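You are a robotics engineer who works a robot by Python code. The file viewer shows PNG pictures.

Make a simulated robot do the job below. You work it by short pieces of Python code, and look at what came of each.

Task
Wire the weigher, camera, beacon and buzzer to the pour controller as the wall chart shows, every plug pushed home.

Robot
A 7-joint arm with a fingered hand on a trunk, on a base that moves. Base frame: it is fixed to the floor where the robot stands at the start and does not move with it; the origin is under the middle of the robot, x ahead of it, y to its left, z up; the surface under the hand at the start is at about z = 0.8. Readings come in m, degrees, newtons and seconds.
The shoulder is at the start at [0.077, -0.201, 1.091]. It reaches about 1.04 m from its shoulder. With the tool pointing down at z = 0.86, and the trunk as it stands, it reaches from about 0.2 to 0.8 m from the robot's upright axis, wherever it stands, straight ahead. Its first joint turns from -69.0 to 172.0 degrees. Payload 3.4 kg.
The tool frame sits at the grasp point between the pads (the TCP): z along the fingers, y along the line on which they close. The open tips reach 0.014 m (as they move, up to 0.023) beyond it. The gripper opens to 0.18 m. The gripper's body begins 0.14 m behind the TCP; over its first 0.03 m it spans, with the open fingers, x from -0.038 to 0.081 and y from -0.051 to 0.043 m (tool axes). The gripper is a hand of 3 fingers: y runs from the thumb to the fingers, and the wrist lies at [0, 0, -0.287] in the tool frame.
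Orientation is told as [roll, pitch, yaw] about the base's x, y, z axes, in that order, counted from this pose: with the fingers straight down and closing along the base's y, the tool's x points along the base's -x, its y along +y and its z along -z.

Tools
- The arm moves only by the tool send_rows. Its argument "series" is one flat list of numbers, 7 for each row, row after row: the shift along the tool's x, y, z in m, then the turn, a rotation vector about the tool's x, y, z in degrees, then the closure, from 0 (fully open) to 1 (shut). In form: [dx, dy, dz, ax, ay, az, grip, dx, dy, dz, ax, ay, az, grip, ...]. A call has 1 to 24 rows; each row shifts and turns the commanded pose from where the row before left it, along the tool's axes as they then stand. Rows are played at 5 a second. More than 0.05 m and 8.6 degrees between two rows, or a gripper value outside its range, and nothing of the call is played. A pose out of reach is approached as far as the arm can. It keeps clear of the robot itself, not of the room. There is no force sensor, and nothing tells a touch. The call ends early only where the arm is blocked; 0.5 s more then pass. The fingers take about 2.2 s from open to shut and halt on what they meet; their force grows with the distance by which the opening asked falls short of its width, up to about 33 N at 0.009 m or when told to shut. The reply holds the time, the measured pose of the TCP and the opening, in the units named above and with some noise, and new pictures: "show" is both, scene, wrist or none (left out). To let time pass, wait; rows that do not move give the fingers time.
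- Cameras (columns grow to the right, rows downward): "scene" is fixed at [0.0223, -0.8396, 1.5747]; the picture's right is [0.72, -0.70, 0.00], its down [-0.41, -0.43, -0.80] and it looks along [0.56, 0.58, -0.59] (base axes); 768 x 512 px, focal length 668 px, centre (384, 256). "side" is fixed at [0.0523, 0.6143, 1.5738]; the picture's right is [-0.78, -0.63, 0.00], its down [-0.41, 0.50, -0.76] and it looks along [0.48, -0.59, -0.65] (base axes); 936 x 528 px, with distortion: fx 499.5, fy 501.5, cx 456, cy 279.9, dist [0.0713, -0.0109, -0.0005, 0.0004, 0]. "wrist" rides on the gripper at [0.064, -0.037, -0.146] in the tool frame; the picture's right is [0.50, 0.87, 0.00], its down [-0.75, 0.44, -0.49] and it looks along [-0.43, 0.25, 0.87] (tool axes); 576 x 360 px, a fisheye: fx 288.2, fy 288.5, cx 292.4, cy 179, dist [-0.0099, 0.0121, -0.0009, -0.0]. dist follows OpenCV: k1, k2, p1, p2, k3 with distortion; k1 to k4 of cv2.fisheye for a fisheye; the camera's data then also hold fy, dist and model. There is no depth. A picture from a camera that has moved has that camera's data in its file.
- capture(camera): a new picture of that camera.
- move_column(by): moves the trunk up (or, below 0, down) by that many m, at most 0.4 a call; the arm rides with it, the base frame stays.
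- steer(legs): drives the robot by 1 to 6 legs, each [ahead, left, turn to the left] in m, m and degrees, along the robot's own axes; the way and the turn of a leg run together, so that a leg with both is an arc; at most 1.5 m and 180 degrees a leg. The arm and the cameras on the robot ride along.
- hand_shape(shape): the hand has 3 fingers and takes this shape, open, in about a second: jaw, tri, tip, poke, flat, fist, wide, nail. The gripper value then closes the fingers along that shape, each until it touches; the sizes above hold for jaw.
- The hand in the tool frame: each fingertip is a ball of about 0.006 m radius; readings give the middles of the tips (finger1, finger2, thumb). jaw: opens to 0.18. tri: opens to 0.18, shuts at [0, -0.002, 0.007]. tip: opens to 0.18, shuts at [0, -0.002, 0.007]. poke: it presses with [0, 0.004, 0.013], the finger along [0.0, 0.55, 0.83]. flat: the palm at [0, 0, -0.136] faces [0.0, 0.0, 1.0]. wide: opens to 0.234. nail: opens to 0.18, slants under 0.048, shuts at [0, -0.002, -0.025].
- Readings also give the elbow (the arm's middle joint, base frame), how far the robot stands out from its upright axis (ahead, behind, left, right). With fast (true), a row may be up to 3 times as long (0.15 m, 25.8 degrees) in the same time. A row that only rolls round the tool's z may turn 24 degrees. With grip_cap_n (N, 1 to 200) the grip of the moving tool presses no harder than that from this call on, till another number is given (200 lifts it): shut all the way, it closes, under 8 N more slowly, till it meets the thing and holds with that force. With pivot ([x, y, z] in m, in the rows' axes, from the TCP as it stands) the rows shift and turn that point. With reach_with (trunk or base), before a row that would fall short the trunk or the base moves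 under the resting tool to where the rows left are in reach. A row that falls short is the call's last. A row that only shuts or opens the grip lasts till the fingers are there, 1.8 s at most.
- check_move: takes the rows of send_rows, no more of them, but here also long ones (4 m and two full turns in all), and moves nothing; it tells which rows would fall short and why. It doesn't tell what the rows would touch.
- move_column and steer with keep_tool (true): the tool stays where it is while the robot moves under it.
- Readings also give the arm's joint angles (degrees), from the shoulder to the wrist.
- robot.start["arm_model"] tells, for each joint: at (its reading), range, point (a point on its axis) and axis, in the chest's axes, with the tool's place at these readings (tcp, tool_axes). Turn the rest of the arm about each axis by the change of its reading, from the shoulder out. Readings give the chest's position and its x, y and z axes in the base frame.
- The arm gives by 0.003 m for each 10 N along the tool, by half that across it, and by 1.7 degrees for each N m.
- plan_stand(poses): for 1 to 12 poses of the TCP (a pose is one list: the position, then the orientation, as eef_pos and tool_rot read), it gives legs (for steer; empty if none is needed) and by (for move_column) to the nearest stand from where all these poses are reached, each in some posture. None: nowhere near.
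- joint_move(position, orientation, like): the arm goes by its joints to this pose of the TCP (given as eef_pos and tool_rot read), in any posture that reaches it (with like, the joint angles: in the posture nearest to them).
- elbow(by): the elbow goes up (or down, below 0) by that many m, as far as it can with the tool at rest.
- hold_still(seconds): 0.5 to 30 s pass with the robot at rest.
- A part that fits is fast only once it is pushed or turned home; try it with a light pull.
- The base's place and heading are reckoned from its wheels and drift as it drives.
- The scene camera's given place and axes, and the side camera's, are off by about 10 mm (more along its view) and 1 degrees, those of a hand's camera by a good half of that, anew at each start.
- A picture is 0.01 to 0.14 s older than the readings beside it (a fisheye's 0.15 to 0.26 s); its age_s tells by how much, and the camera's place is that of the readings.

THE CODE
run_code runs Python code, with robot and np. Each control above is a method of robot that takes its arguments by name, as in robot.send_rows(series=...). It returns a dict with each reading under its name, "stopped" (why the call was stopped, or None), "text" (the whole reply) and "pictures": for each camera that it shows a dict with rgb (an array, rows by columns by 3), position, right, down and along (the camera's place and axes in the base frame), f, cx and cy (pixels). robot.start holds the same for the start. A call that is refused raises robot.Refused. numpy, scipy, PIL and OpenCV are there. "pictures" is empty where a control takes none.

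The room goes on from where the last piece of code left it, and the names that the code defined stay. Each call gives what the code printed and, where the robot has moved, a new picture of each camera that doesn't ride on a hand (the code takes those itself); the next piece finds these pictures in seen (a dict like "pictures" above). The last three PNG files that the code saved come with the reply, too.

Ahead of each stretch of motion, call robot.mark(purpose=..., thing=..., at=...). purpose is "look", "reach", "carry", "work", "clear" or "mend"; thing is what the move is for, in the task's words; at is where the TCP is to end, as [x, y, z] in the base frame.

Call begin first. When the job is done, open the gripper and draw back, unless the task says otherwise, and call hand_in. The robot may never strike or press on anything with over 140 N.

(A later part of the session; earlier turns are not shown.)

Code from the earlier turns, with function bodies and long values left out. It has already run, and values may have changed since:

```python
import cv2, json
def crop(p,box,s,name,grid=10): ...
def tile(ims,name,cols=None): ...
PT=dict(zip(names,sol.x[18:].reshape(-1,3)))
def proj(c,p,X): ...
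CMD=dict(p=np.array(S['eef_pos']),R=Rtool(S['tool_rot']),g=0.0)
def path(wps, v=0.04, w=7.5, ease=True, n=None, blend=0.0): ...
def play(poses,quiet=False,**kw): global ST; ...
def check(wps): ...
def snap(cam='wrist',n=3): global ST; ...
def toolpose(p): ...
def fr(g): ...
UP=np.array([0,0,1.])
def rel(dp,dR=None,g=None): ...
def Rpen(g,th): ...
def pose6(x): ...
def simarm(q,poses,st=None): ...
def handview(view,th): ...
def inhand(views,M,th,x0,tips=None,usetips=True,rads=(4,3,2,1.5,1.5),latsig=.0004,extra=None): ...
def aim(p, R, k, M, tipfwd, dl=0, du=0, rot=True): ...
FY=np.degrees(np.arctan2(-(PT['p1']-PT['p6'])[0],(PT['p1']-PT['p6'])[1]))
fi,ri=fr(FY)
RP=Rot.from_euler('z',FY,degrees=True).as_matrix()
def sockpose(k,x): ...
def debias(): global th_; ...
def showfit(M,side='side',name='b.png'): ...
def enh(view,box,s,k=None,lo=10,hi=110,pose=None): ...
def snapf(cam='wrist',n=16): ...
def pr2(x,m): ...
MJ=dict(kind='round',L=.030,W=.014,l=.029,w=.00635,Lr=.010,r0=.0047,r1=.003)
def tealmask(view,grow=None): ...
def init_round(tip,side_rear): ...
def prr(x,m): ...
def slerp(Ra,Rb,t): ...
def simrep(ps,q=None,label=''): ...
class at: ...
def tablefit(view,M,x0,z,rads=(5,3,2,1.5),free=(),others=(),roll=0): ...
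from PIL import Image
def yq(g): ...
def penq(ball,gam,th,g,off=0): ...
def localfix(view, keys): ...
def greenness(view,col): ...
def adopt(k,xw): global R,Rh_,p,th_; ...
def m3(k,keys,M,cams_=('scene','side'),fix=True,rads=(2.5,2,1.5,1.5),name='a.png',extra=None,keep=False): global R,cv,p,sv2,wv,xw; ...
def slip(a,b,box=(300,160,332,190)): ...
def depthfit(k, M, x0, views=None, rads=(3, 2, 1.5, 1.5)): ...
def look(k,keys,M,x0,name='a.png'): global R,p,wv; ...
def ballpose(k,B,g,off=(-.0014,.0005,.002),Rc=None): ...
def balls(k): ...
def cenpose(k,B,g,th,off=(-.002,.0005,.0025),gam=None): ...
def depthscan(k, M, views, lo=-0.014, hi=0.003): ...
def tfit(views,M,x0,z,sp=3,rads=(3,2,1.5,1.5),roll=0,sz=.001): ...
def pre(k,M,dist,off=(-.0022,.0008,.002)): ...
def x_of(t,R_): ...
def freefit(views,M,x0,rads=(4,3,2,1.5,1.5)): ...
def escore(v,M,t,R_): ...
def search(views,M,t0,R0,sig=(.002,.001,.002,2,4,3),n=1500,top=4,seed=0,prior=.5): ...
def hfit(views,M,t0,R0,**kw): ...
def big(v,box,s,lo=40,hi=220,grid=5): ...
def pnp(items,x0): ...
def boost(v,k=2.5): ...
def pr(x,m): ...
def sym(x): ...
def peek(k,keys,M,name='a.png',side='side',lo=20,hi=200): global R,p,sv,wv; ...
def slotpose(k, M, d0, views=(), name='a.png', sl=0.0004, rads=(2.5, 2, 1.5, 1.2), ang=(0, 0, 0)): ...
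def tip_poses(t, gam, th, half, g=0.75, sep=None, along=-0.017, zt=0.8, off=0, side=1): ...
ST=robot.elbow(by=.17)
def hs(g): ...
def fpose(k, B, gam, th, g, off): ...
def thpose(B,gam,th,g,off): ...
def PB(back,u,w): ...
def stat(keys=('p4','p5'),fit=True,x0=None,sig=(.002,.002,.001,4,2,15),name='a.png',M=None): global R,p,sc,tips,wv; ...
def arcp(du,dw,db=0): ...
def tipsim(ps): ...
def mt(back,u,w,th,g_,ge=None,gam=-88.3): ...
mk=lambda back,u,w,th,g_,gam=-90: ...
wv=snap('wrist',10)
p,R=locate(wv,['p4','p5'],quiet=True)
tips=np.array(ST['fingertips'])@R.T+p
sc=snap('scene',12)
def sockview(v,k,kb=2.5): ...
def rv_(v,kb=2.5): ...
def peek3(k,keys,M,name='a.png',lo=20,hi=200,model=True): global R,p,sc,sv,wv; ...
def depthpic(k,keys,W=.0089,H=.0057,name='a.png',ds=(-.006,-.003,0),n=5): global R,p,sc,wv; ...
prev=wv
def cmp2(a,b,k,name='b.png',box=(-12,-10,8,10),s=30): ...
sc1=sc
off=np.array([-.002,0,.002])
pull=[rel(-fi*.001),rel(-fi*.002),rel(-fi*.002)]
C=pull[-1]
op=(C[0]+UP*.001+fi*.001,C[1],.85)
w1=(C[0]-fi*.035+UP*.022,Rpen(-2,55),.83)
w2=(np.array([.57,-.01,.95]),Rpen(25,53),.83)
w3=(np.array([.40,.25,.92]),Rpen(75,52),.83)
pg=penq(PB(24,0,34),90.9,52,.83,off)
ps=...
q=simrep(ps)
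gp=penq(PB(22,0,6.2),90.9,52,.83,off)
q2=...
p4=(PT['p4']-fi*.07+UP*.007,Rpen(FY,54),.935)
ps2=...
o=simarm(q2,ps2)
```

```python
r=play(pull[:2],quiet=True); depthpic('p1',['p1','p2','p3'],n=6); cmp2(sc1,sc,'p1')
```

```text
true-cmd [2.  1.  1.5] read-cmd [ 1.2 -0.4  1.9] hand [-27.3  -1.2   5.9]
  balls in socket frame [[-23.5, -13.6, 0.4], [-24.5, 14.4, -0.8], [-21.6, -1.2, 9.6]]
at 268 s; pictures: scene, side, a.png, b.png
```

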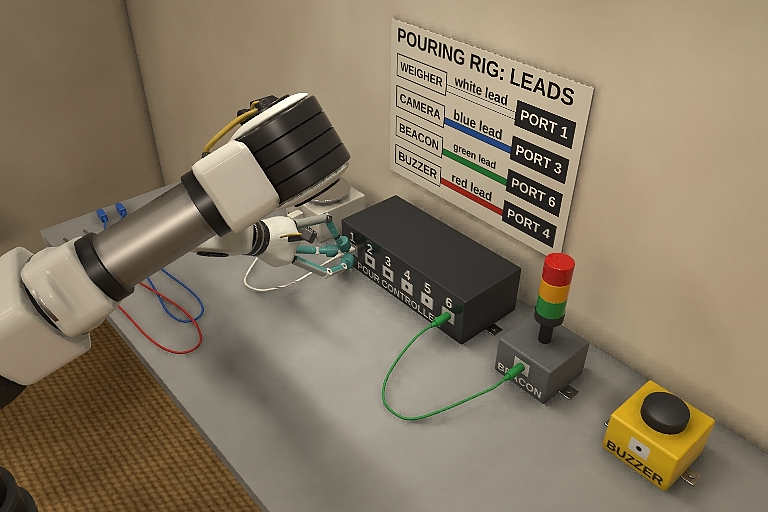

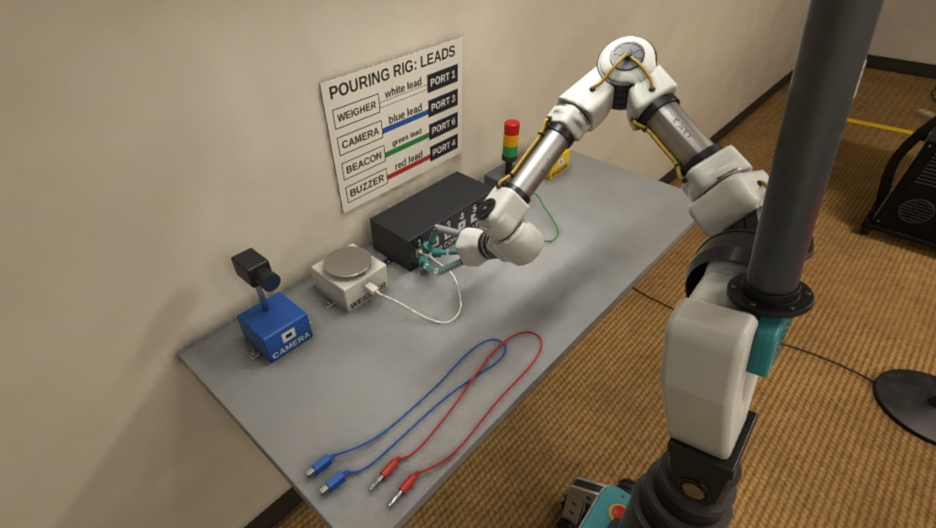

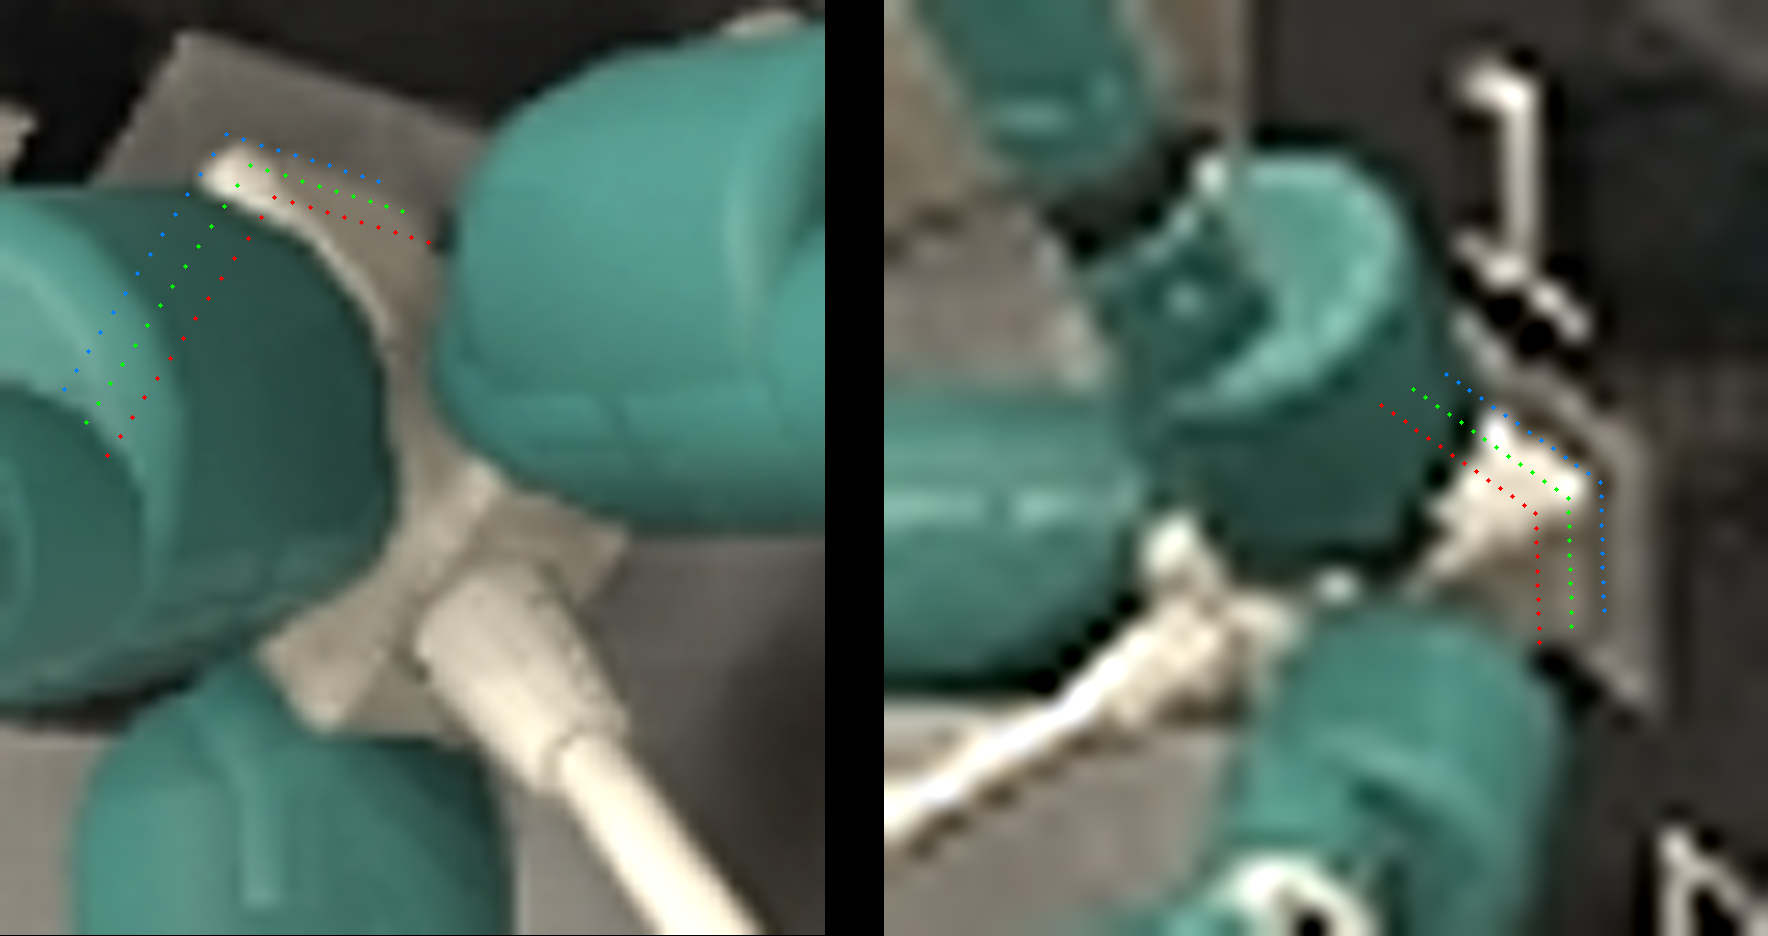

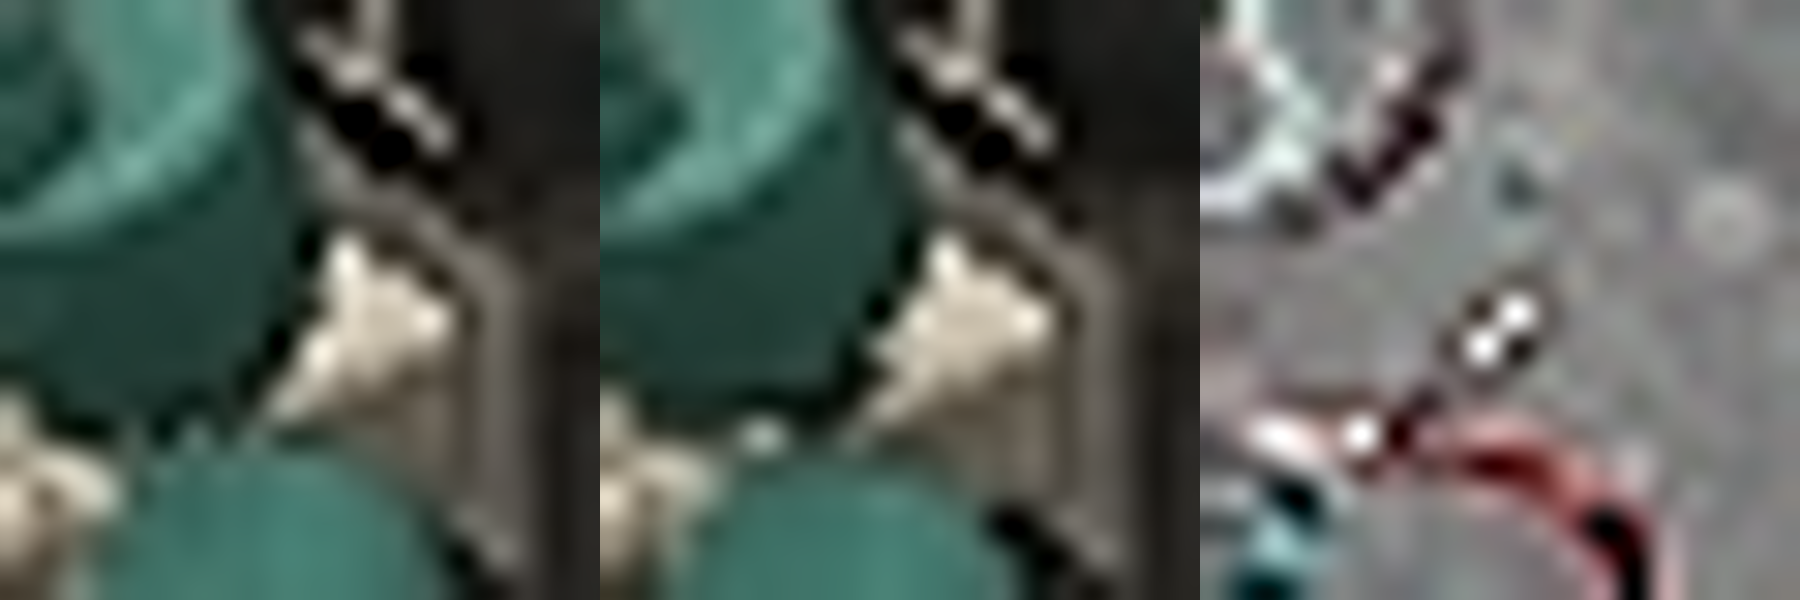

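```python
C=(CMD['p'],CMD['R'])
robot.mark(purpose='clear',thing='white lead plug',at=(C[0]-fi*.035+UP*.022).round(3).tolist())
op=[(C[0]+fi*.001,C[1],.90),(C[0]+UP*.002+fi*.001,C[1],.84),(C[0]+UP*.005-fi*.003,C[1],.83)]
w1=(C[0]-fi*.035+UP*.03,Rpen(-2,55),.83)
with at(op[-1]): ps=path([w1,w2,w3,pg],v=.045,w=7.5,blend=1.3)
simrep(op+ps)
r=play(op+ps[:2],quiet=True)
robot.mark(purpose='reach',thing='red lead plug',at=pg[0].round(3).tolist())
r=play(ps[2:])
wv=snap('wrist',6); sv=snap('side',6); sc=snap('scene',6)
Image.fromarray(cv2.resize(wv['rgb'],None,fx=3,fy=3,interpolation=cv2.INTER_CUBIC)).save('b.png')
x,ims=tfit([wv],MJ,np.array([0.3581,0.3579,0.8066,90.9,0,0]),.8066,rads=(6,4,3,2,1.5)); tile(ims+[crop(sc,(320,225,380,285),10,None,0)],'a.png')
```

```text
20 rows end [ 130.   -4. -116.  114. -143.   11.   81.] elb [ 0.42 -0.14  1.27] low 1.25 marg [23. 19. 18.  8. 21. 46. 55.] err 0.0 dq 6.0
t 273.9 pos [0.3597, 0.3401, 0.8473] rot [-52.0, -0.1, -179.4] w 0.0297 stop None
  tips [[0.0177, 0.0108, 0.008], [-0.0194, 0.0097, 0.0074], [0.0, -0.021, 0.007]] q [130.7, -3.9, -115.3, 112.8, -134.4, 11.0, 72.8]
  err mm [-0.7452  4.1765  2.3557] deg [-0.   0.1 -0.3]
  plug [ 0.3578  0.3577  0.8071 90.8682 -0.9206  0.    ] sd [0.31 0.5  0.71] [0.3 0.6 0.1]
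at 274 s; pictures: scene, side, b.png, a.png
```

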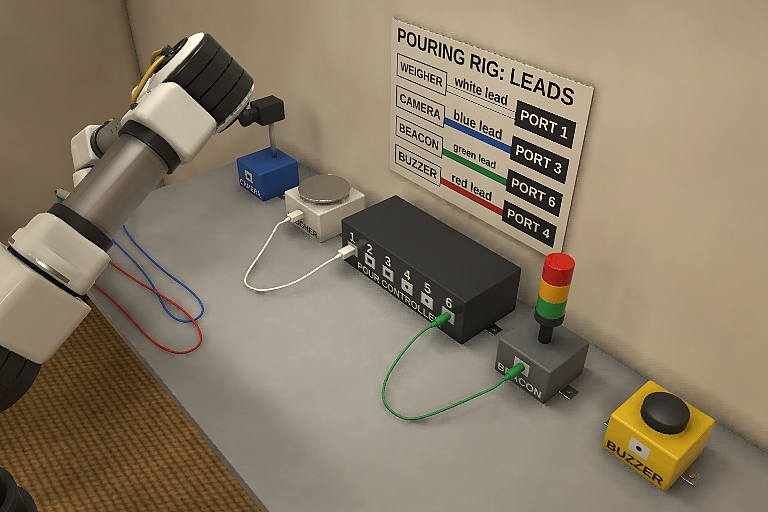

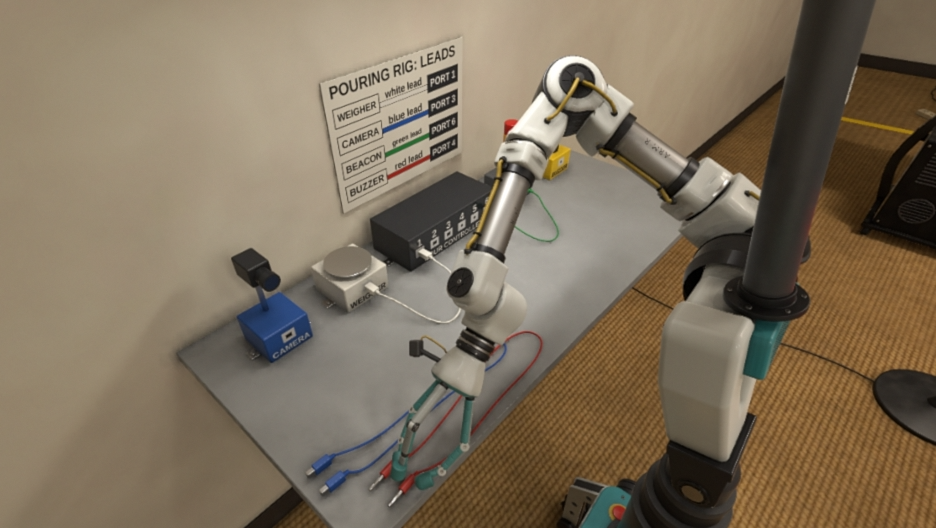

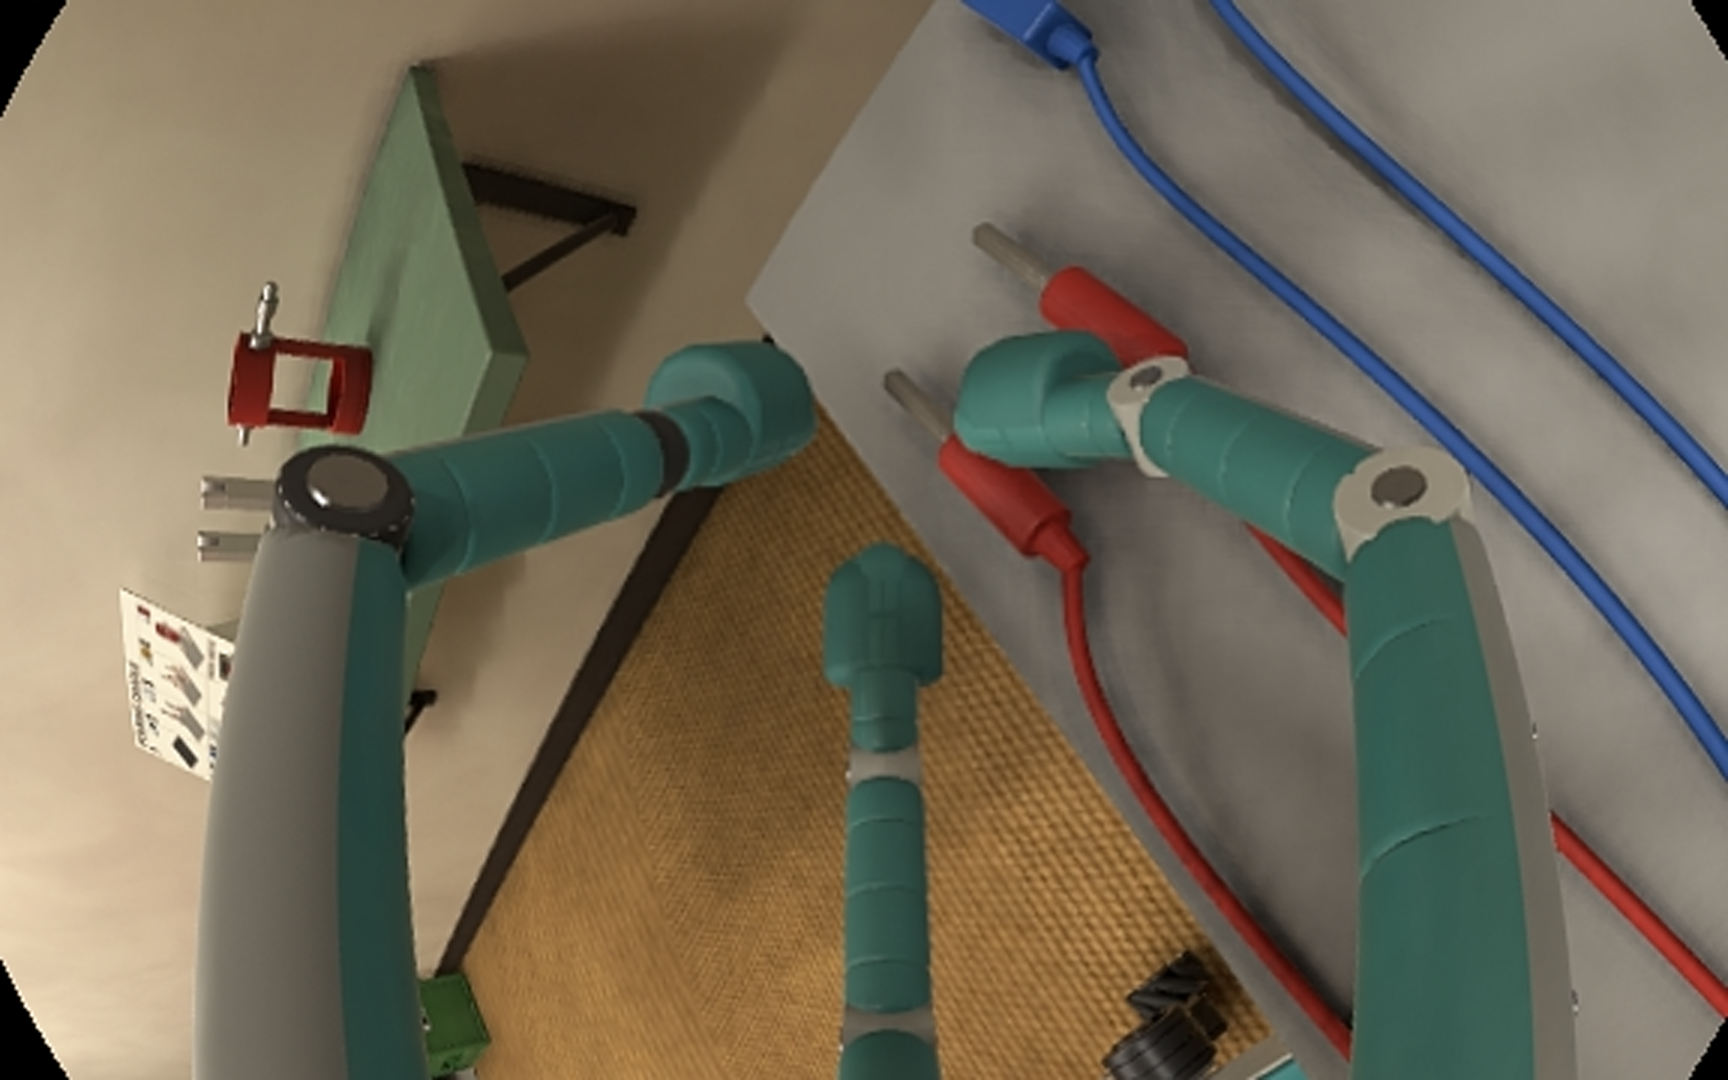

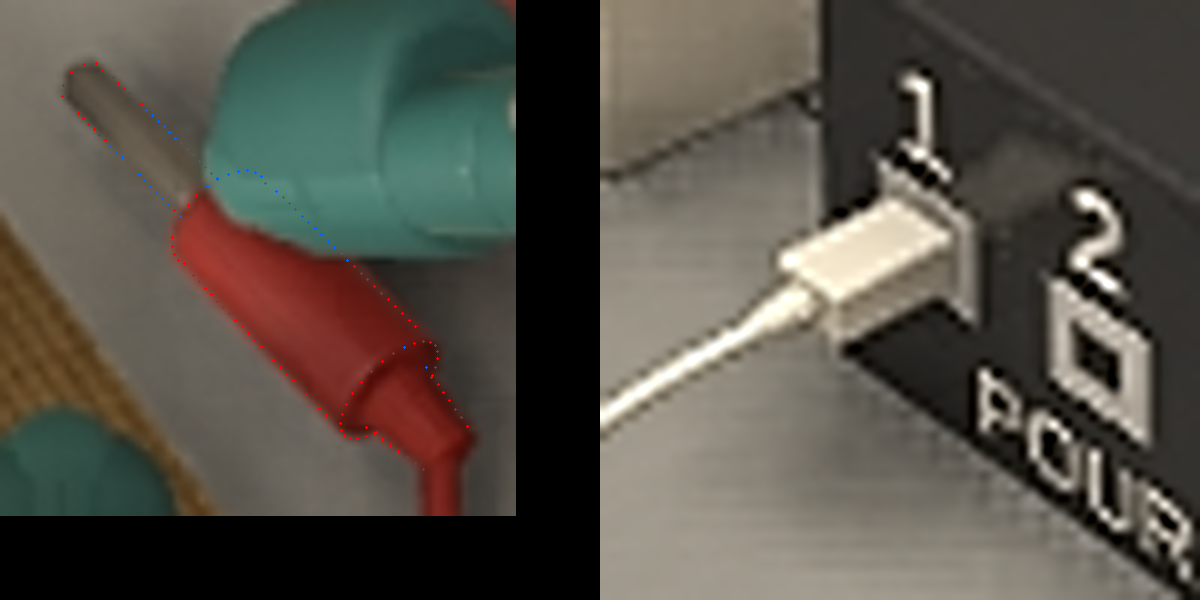

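```python
t=np.array([0.3578,0.3577,0.8066]); fB,rB=fr(90.9); off=toolpose(wv)[0]-CMD['p']; print(off)
off=np.array([off[0],off[1]*.7,.003])
gp=penq(PB(23,.6,6.2),91,52,.86,off)
robot.mark(purpose='reach',thing='red lead plug',at=gp[0].round(3).tolist())
r=play(path([gp],n=5))
def tstat(M,z,x0,name='a.png',roll=0,rads=(4,3,2,1.5)):
    global wv,p,R,tips,off
    wv=snap('wrist',6); p,R=toolpose(wv); off=p-CMD['p']; print('off',off)
    x,ims=tfit([wv],M,x0,z,rads=rads,roll=roll,sz=.0004); tt,RR=pose6(x); tips=np.array(ST['fingertips'])@R.T+p
    print('tips in plug frame',((tips-tt)@RR*1e3).round(1).tolist(),'z',tips[:,2].round(4)); tile(ims+[crop(wv,(200,70,420,250),4,None,0)],name); return x
x=tstat(MJ,.8066,x)
```

```text
[-0.0028  0.0019  0.0033]
t 275.4 pos [0.3597, 0.3342, 0.8204] rot [-52.0, -0.1, -179.4] w 0.0251 stop None
  tips [[0.0165, 0.0089, 0.0067], [-0.0166, 0.0096, 0.0068], [-0.0003, -0.0187, 0.0071]] q [126.6, -3.5, -115.6, 113.4, -139.7, 13.8, 74.3]
  err mm [-0.6139 -0.2757  5.4519] deg [-0.   0.1 -0.4]
off [-0.0004  0.0008  0.0037]
  plug [ 0.359   0.359   0.8067 90.5176 -1.3935 -0.    ] sd [0.19 0.36 0.37] [0.3 0.5 0.1]
tips in plug frame [[-23.8, -17.2, 1.4], [-24.3, 15.9, 0.8], [-6.1, -0.3, 22.5]] z [0.8076 0.8069 0.8291]
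at 275 s; pictures: scene, side, a.png
```

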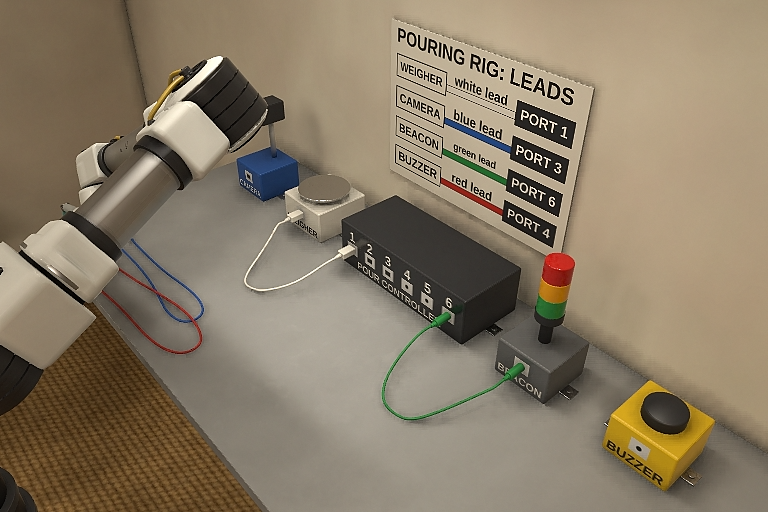

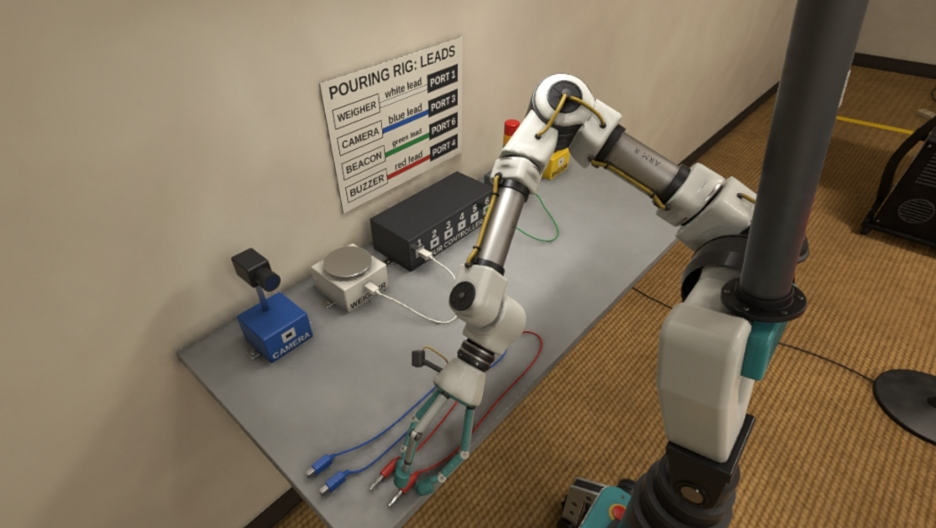

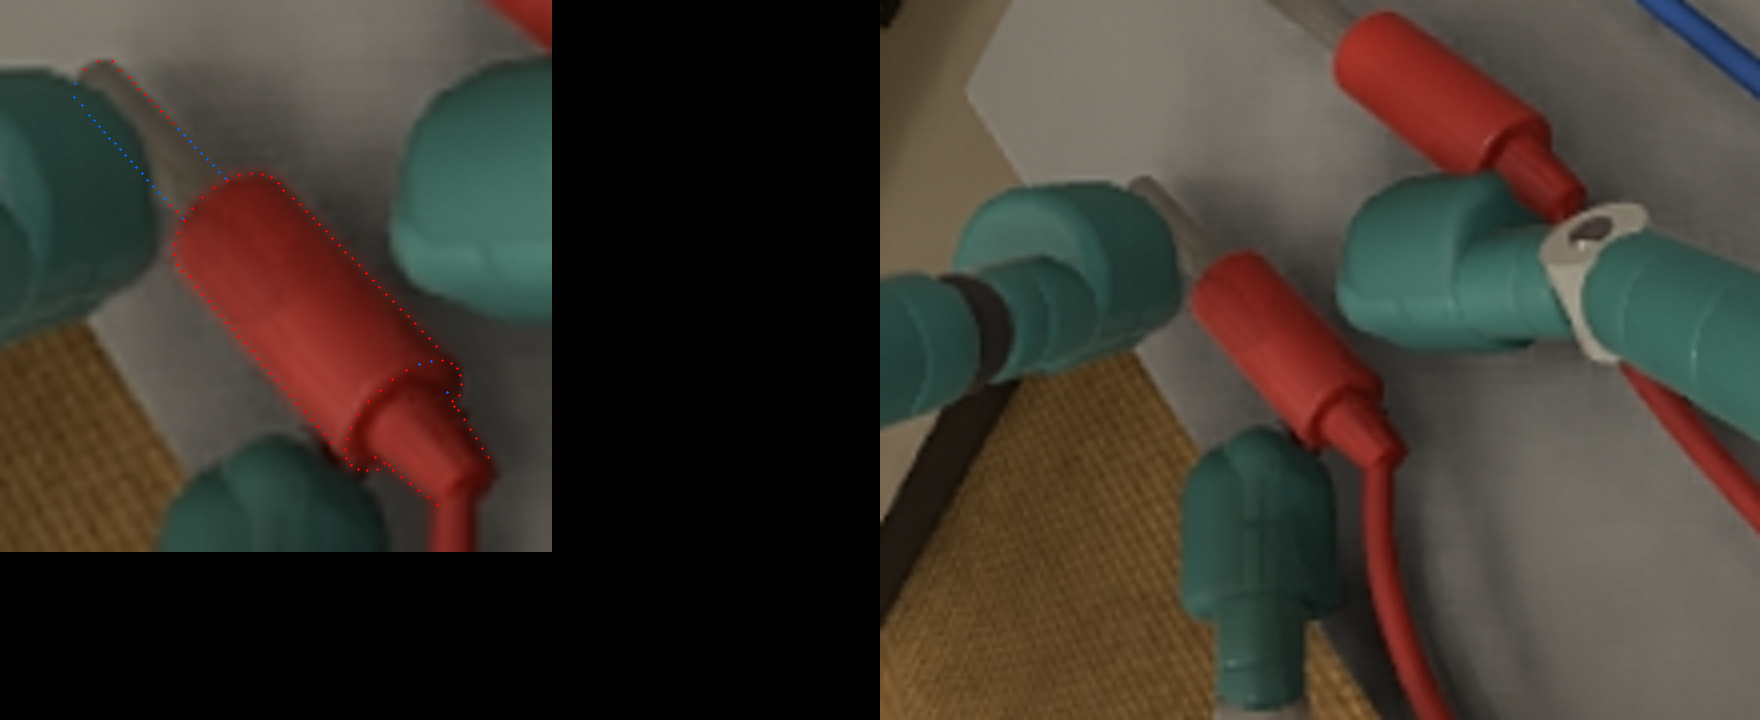

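```python
t=x[:3].copy(); fB,rB=fr(x[3])
ps=[penq(PB(22.5,.9,5.8),90.8,52,g_,off) for g_ in (.875,.905,.935,.94,.94,.94)]
r=play(ps,grip_cap_n=7); w_a=snap('wrist',3)
robot.mark(purpose='carry',thing='red lead plug to port 4',at=(PT['p4']-fi*.07+UP*.007).round(3).tolist())
r=play(path([rel([0,-.003,.03])],n=4))
wv=snap('wrist',6); slip(w_a,wv)
xh,th_,Rh_,ims=inhand(wv,MJ,52,np.array([.025,0,-.008,0,0,0])); tile(ims+[crop(wv,(200,70,420,250),4,None,0)],'a.png')
```

```text
t 277.1 pos [0.3573, 0.3356, 0.8126] rot [-52.0, -0.1, -179.4] w 0.0197 stop None
  tips [[0.0119, 0.0033, 0.005], [-0.0126, 0.0028, 0.0048], [0.0005, -0.0112, 0.0054]] q [125.3, -3.5, -115.5, 113.4, -140.2, 14.5, 73.8]
  err mm [-1.4486  1.3146  1.9881] deg [-0.   0.1 -0.2]
t 278.4 pos [0.3586, 0.3306, 0.8437] rot [-51.9, 0.0, -179.3] w 0.0192 stop None
  tips [[0.0119, 0.0033, 0.005], [-0.0118, 0.0044, 0.0049], [-0.0002, -0.0106, 0.0054]] q [130.9, -2.9, -115.2, 114.3, -135.9, 11.8, 73.9]
  err mm [-0.1486 -0.6854  3.0881] deg [-0.1 -0.  -0.1]
  plug shift in wrist picture px [-0.25  0.75]
in hand [24.    0.03 -6.61] [0.2 1.8 0. ] sd [0.67 0.33 0.73] [0.3 0.5 0.1]
 balls in plug frame [[-22.1, -11.9, 0.2], [-22.8, 11.8, -0.6], [-13.6, 0.2, 11.2]]
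at 278 s; pictures: scene, side, a.png
```

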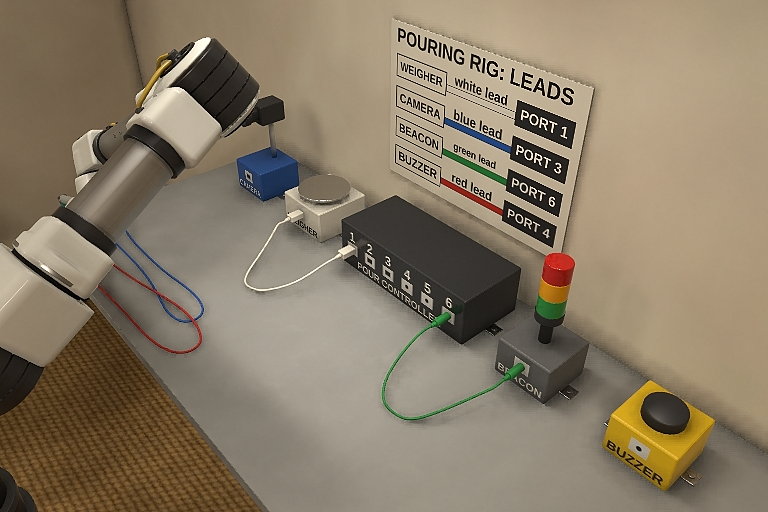

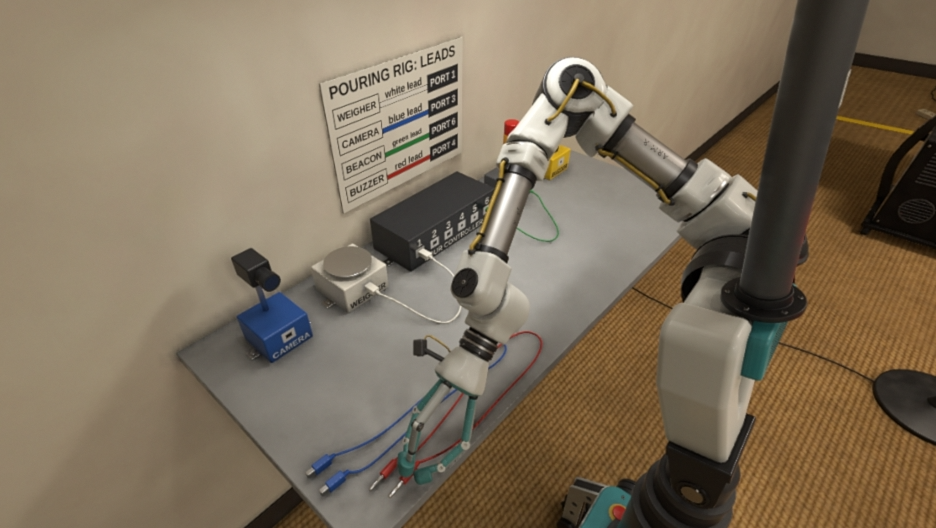

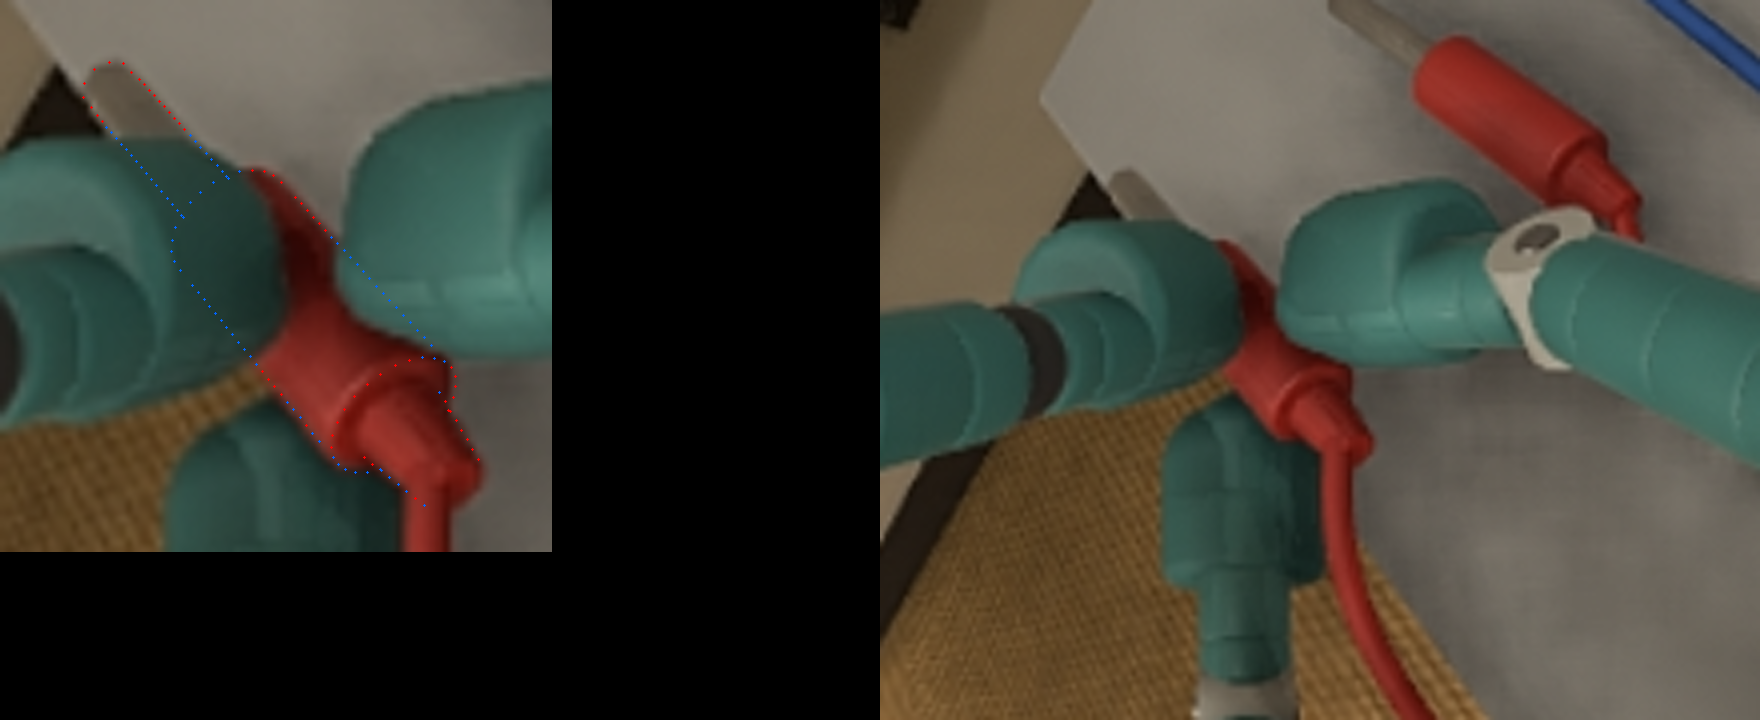

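```python
debias(); g_=CMD['g']
pa=pre('p4',MJ,.015,off=(-.0015,.001,.0025)); print(pa[0])
W=[(np.array([.39,.25,.93]),Rpen(88,52),g_),(np.array([.47,.0,.98]),Rpen(68,51),g_),(np.array([.565,-.18,.92]),Rpen(28,51),g_),(pa[0]-fi*.02+UP*.012,Rpen(2,52),g_),pa]
ps=path(W,v=.042,w=7,blend=1.4); q=simrep(ps); o=simarm(ST['joint angles'],ps)
for a,b in list(zip(o,ps))[::2]: print(b[0].round(2),a[0].round(),a[1][3].round(2),a[1][5].round(2))
print(check(ps[:24]))
```

```text
[ 0.6383 -0.2304  0.8491]
 22 rows end [ 134.   56. -131.  131. -143.   63.   97.] elb [ 0.29 -0.5   1.2 ] low 1.17 marg [ 0. 22.  3.  7. 16. 52. 72.] err 0.1 dq 72.0
[0.36 0.32 0.85] [ 132.   -1. -116.  115. -136.   10.   74.] [ 0.42 -0.16  1.27] [0.36 0.1  1.03]
[0.38 0.27 0.9 ] [ 143.    6. -120.  120. -132.    3.   76.] [ 0.38 -0.21  1.33] [0.38 0.05 1.08]
[0.4  0.21 0.94] [ 153.   13. -126.  125. -131.   -3.   78.] [ 0.33 -0.26  1.37] [ 0.38 -0.02  1.11]
[0.43 0.13 0.95] [ 161.   21. -135.  130. -132.   -6.   79.] [ 0.29 -0.31  1.39] [ 0.38 -0.09  1.13]
[0.45 0.06 0.97] [ 170.   29. -144.  135. -148.   -8.   95.] [ 0.23 -0.36  1.4 ] [ 0.38 -0.16  1.15]
[ 0.48 -0.01  0.97] [ 170.   29. -144.  137. -148.   -1.  100.] [ 0.23 -0.36  1.4 ] [ 0.38 -0.16  1.14]
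[ 0.51 -0.08  0.95] [ 170.   28. -144.  137. -135.   11.   96.] [ 0.23 -0.36  1.4 ] [ 0.36 -0.15  1.14]
[ 0.54 -0.14  0.93] [ 158.   75. -144.  132.  -97.   34.   24.] [ 0.17 -0.56  1.17] [ 0.37 -0.27  1.11]
[ 0.57 -0.19  0.91] [ 157.   74. -143.  133. -115.   39.   47.] [ 0.17 -0.56  1.18] [ 0.37 -0.28  1.09]
[ 0.6  -0.21  0.88] [ 147.   67. -138.  134. -133.   49.   75.] [ 0.22 -0.54  1.19] [ 0.38 -0.25  1.06]
[ 0.63 -0.23  0.85] [ 137.   58. -132.  132. -142.   60.   94.] [ 0.27 -0.51  1.2 ] [ 0.4  -0.22  1.03]
every row is in reach
fingertips at the last pose, as now bent (base frame): [[0.639, -0.241, 0.847], [0.64, -0.218, 0.846], [0.647, -0.23, 0.857]]
at 278 s; pictures: scene, side
```

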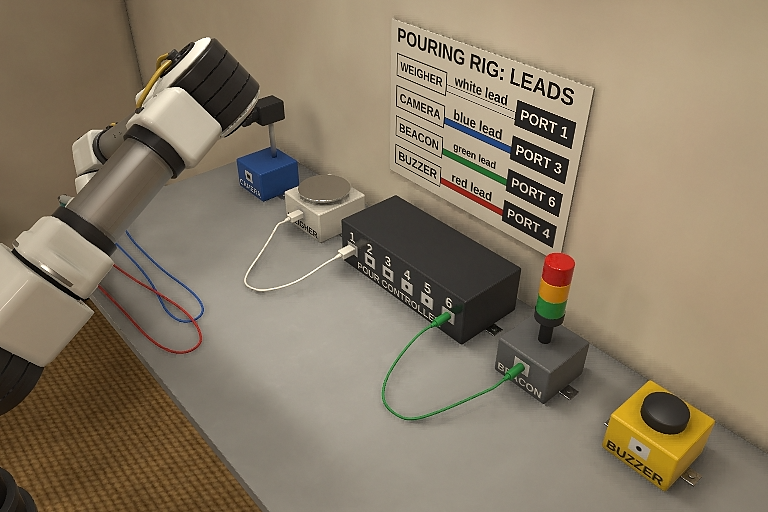

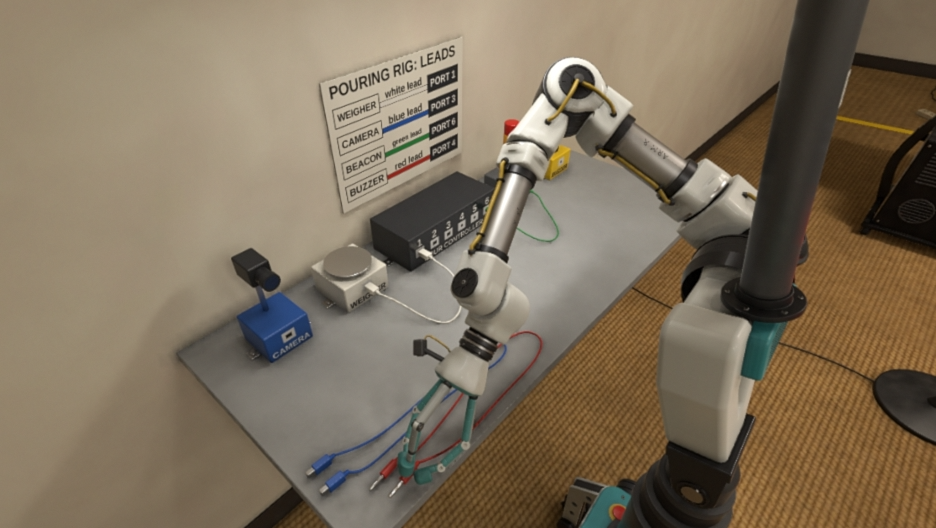

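```python
opts=[[((.41,.26,.90),75,52),((.53,.02,.93),38,50),((.60,-.16,.90),12,50)],
      [((.41,.26,.90),75,50),((.50,.03,.92),42,45),((.585,-.16,.90),14,47)],
      [((.41,.26,.90),72,48),((.48,.03,.91),40,40),((.57,-.16,.89),14,44)],]
PS=[]
for op_ in opts:
    W=[(np.array(a),Rpen(b,c),g_) for a,b,c in op_]+[(pa[0]-fi*.02+UP*.01,Rpen(0,51),g_),pa]
    ps=path(W,v=.042,w=7,blend=1.4); q=simrep(ps); PS.append(ps); o=simarm(ST['joint angles'],ps); print('   j6',[int(a[0][5]) for a in o])
```

```text
19 rows end [ 138.   53. -136.  131. -144.   61.  101.] elb [ 0.29 -0.49  1.22] low 1.22 marg [20. 23.  9.  8. 20. 54. 71.] err 0.0 dq 5.0
   j6 [12, 16, 20, 24, 27, 29, 32, 33, 35, 37, 39, 41, 43, 45, 48, 51, 54, 58, 61]
 19 rows end [ 142.   49. -141.  131. -144.   59.  106.] elb [ 0.3  -0.47  1.24] low 1.24 marg [12. 22.  1.  8. 20. 56. 66.] err 0.0 dq 7.0
   j6 [12, 15, 18, 20, 22, 25, 26, 27, 28, 29, 32, 34, 36, 38, 41, 46, 51, 56, 59]
 19 rows end [ 142.   50. -140.  131. -144.   59.  105.] elb [ 0.3  -0.48  1.24] low 1.24 marg [10. 22.  1.  7. 20. 56. 67.] err 0.0 dq 8.0
   j6 [12, 15, 19, 22, 23, 25, 26, 27, 28, 29, 31, 33, 35, 40, 41, 46, 52, 56, 59]
at 278 s; pictures: none, as the robot has not moved
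```

```python
w_a=wv; r=play(PS[0])
oth=m3('p4',['p3','p4','p5'],MJ); slip(w_a,wv); balls('p4')
```

```text
t 282.9 pos [0.6402, -0.2304, 0.8506] rot [-53.9, 0.2, 86.2] w 0.0194 stop None
  tips [[0.0114, 0.0042, 0.0058], [-0.0118, 0.0044, 0.0049], [-0.0003, -0.0093, 0.0034]] q [127.2, 59.0, -121.1, 131.3, -142.6, 67.1, 91.8]
  err mm [ 1.935  -0.0294  1.5271] deg [-0.21 -0.1   0.16]
  true-cmd (f,l,u) [1.4 0.4 1.5] read-cmd [0.2 0.1 1.5]
  rigid:  tip in socket frame (fwd,left,up) mm [-12.14  -0.45  -1.05] yaw,pitch,roll [ 0.1  0.  -0.2]
  body front [-40.15  -0.81  -1.58] tip [-12.16  -0.96  -2.1 ] ypr [-0.3  1.1 -0. ] sd [0.25 0.15 0.25] [0.3 0.3 0.1]
  plug shift in wrist picture px [0.75 0.25]
  balls in socket frame [[-60.7, -11.2, -3.4], [-61.5, 12.0, -3.1], [-54.6, 0.5, 8.8]]
at 283 s; pictures: scene, side, a.png
```

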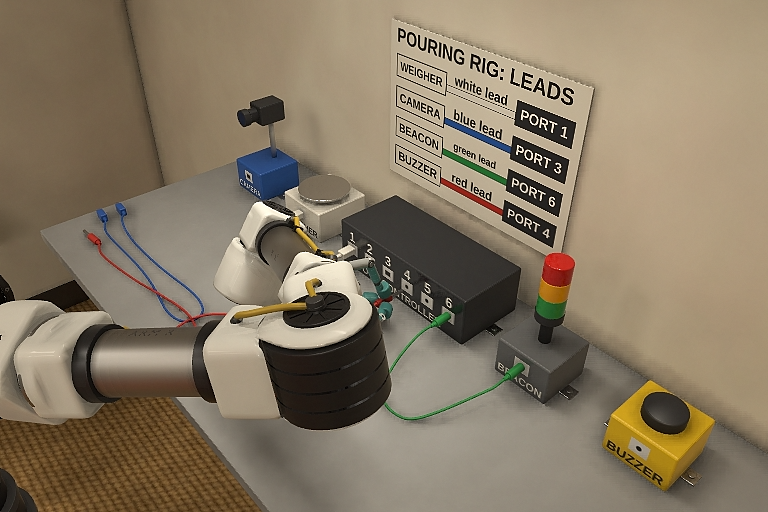

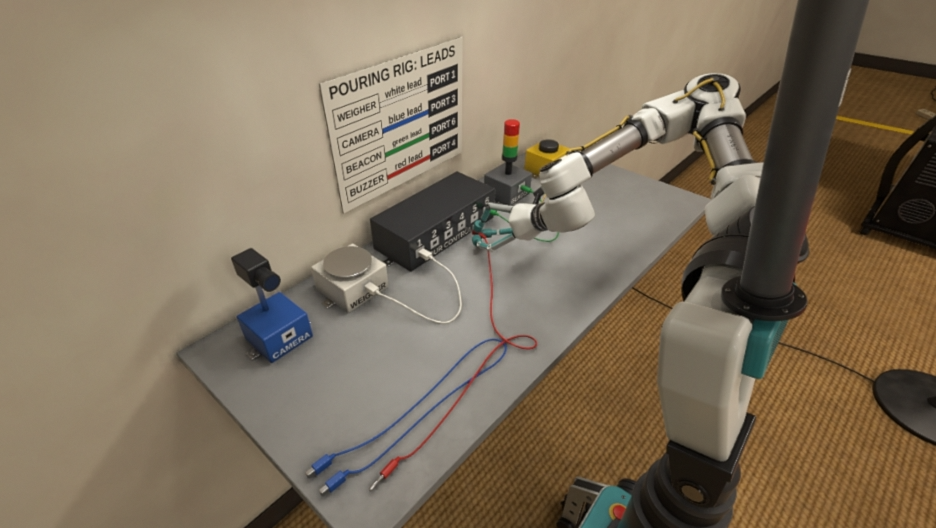

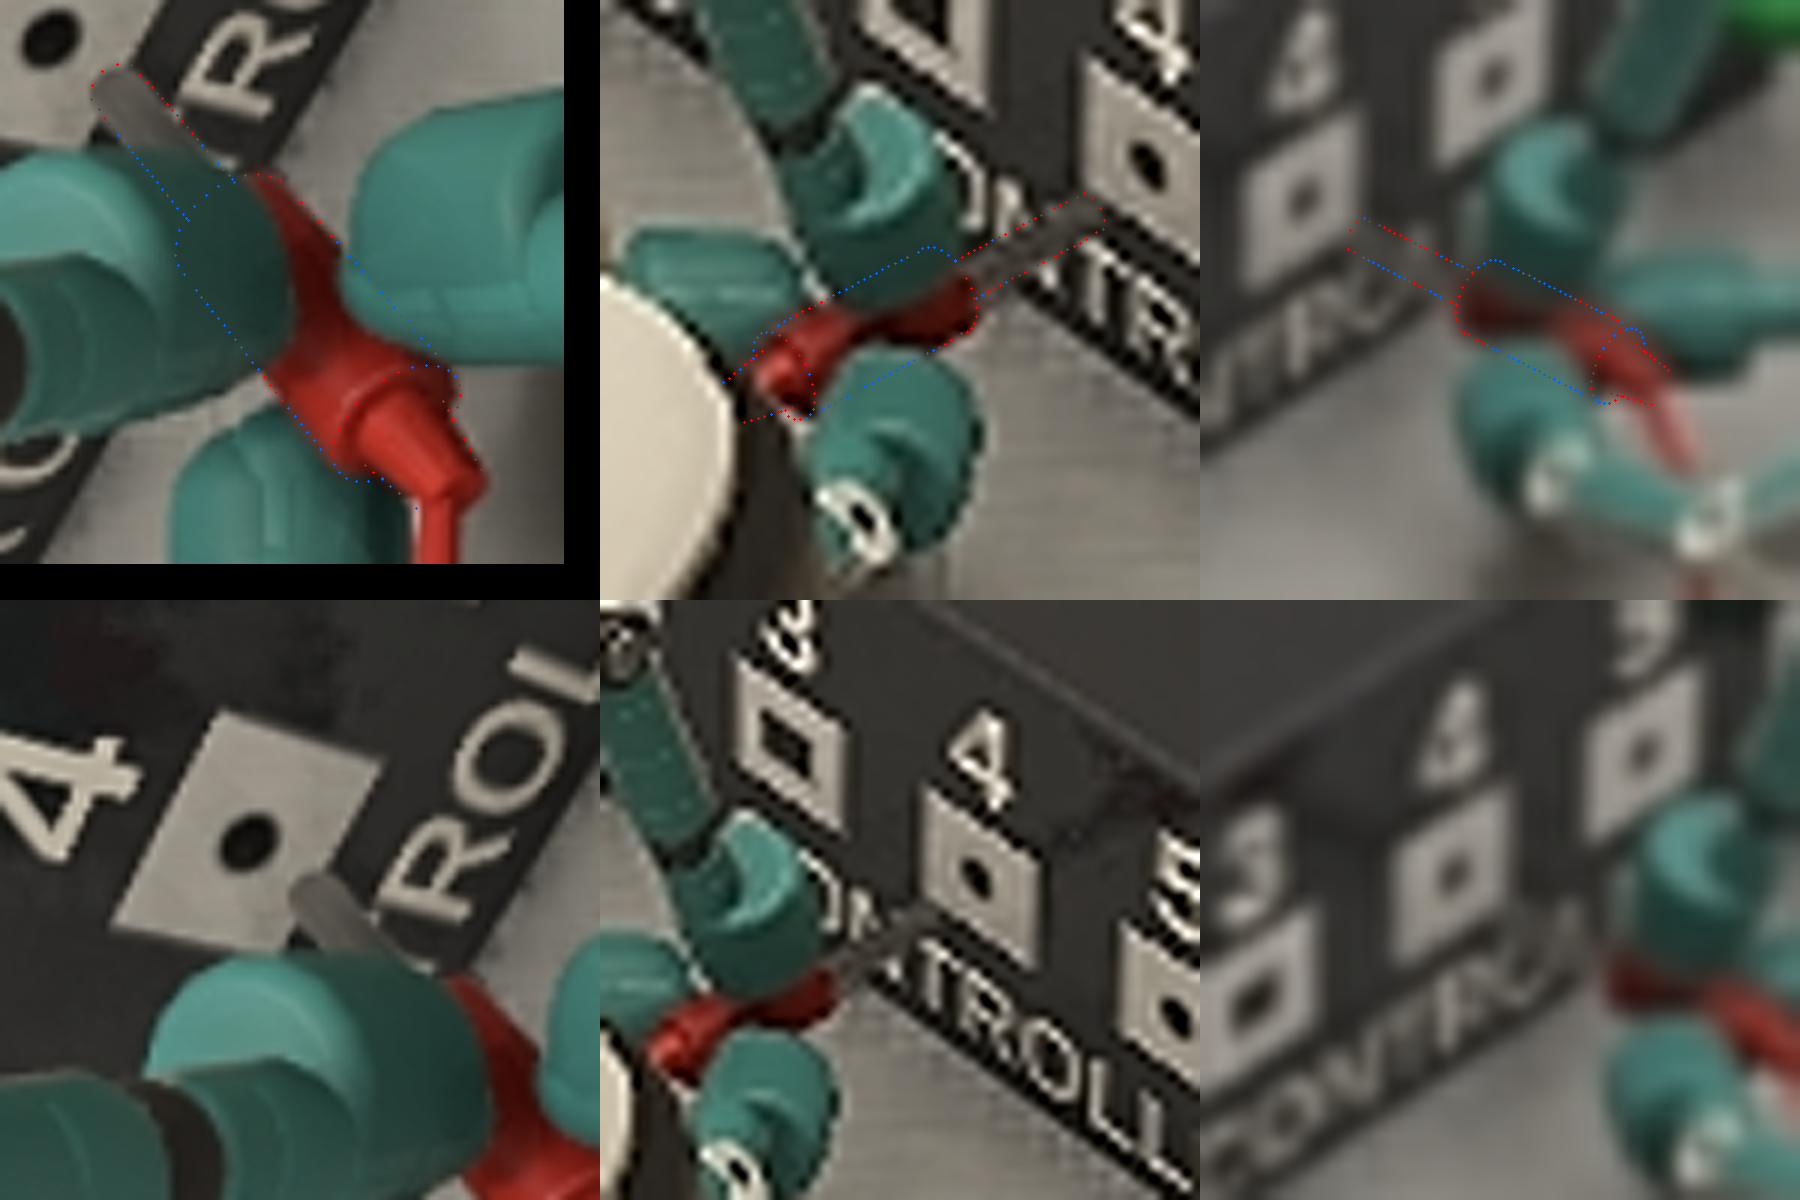

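```python
pa=aim(p,R,'p4',MJ,-.0015); print(((pa[0]-CMD['p'])@RP*1e3).round(1))
robot.mark(purpose='carry',thing='red lead plug to port 4',at=pa[0].round(3).tolist())
r=play(path([pa],n=4),quiet=True); oth=m3('p4',['p3','p4','p5'],MJ,keep=True)
```

```text
[10.6  0.7  1.1]
  true-cmd (f,l,u) [-0.4 -0.3  1.8] read-cmd [-0.3  1.   2.9]
  rigid:  tip in socket frame (fwd,left,up) mm [-3.31 -1.1  -0.03] yaw,pitch,roll [-0.4  0.4  0. ]
  body front [-31.23  -0.96   0.53] tip [-3.23 -1.16  0.24] ypr [-0.4  0.6 -0. ] sd [0.24 0.14 0.23] [0.3 0.3 0.1]
at 285 s; pictures: scene, side, a.png
```

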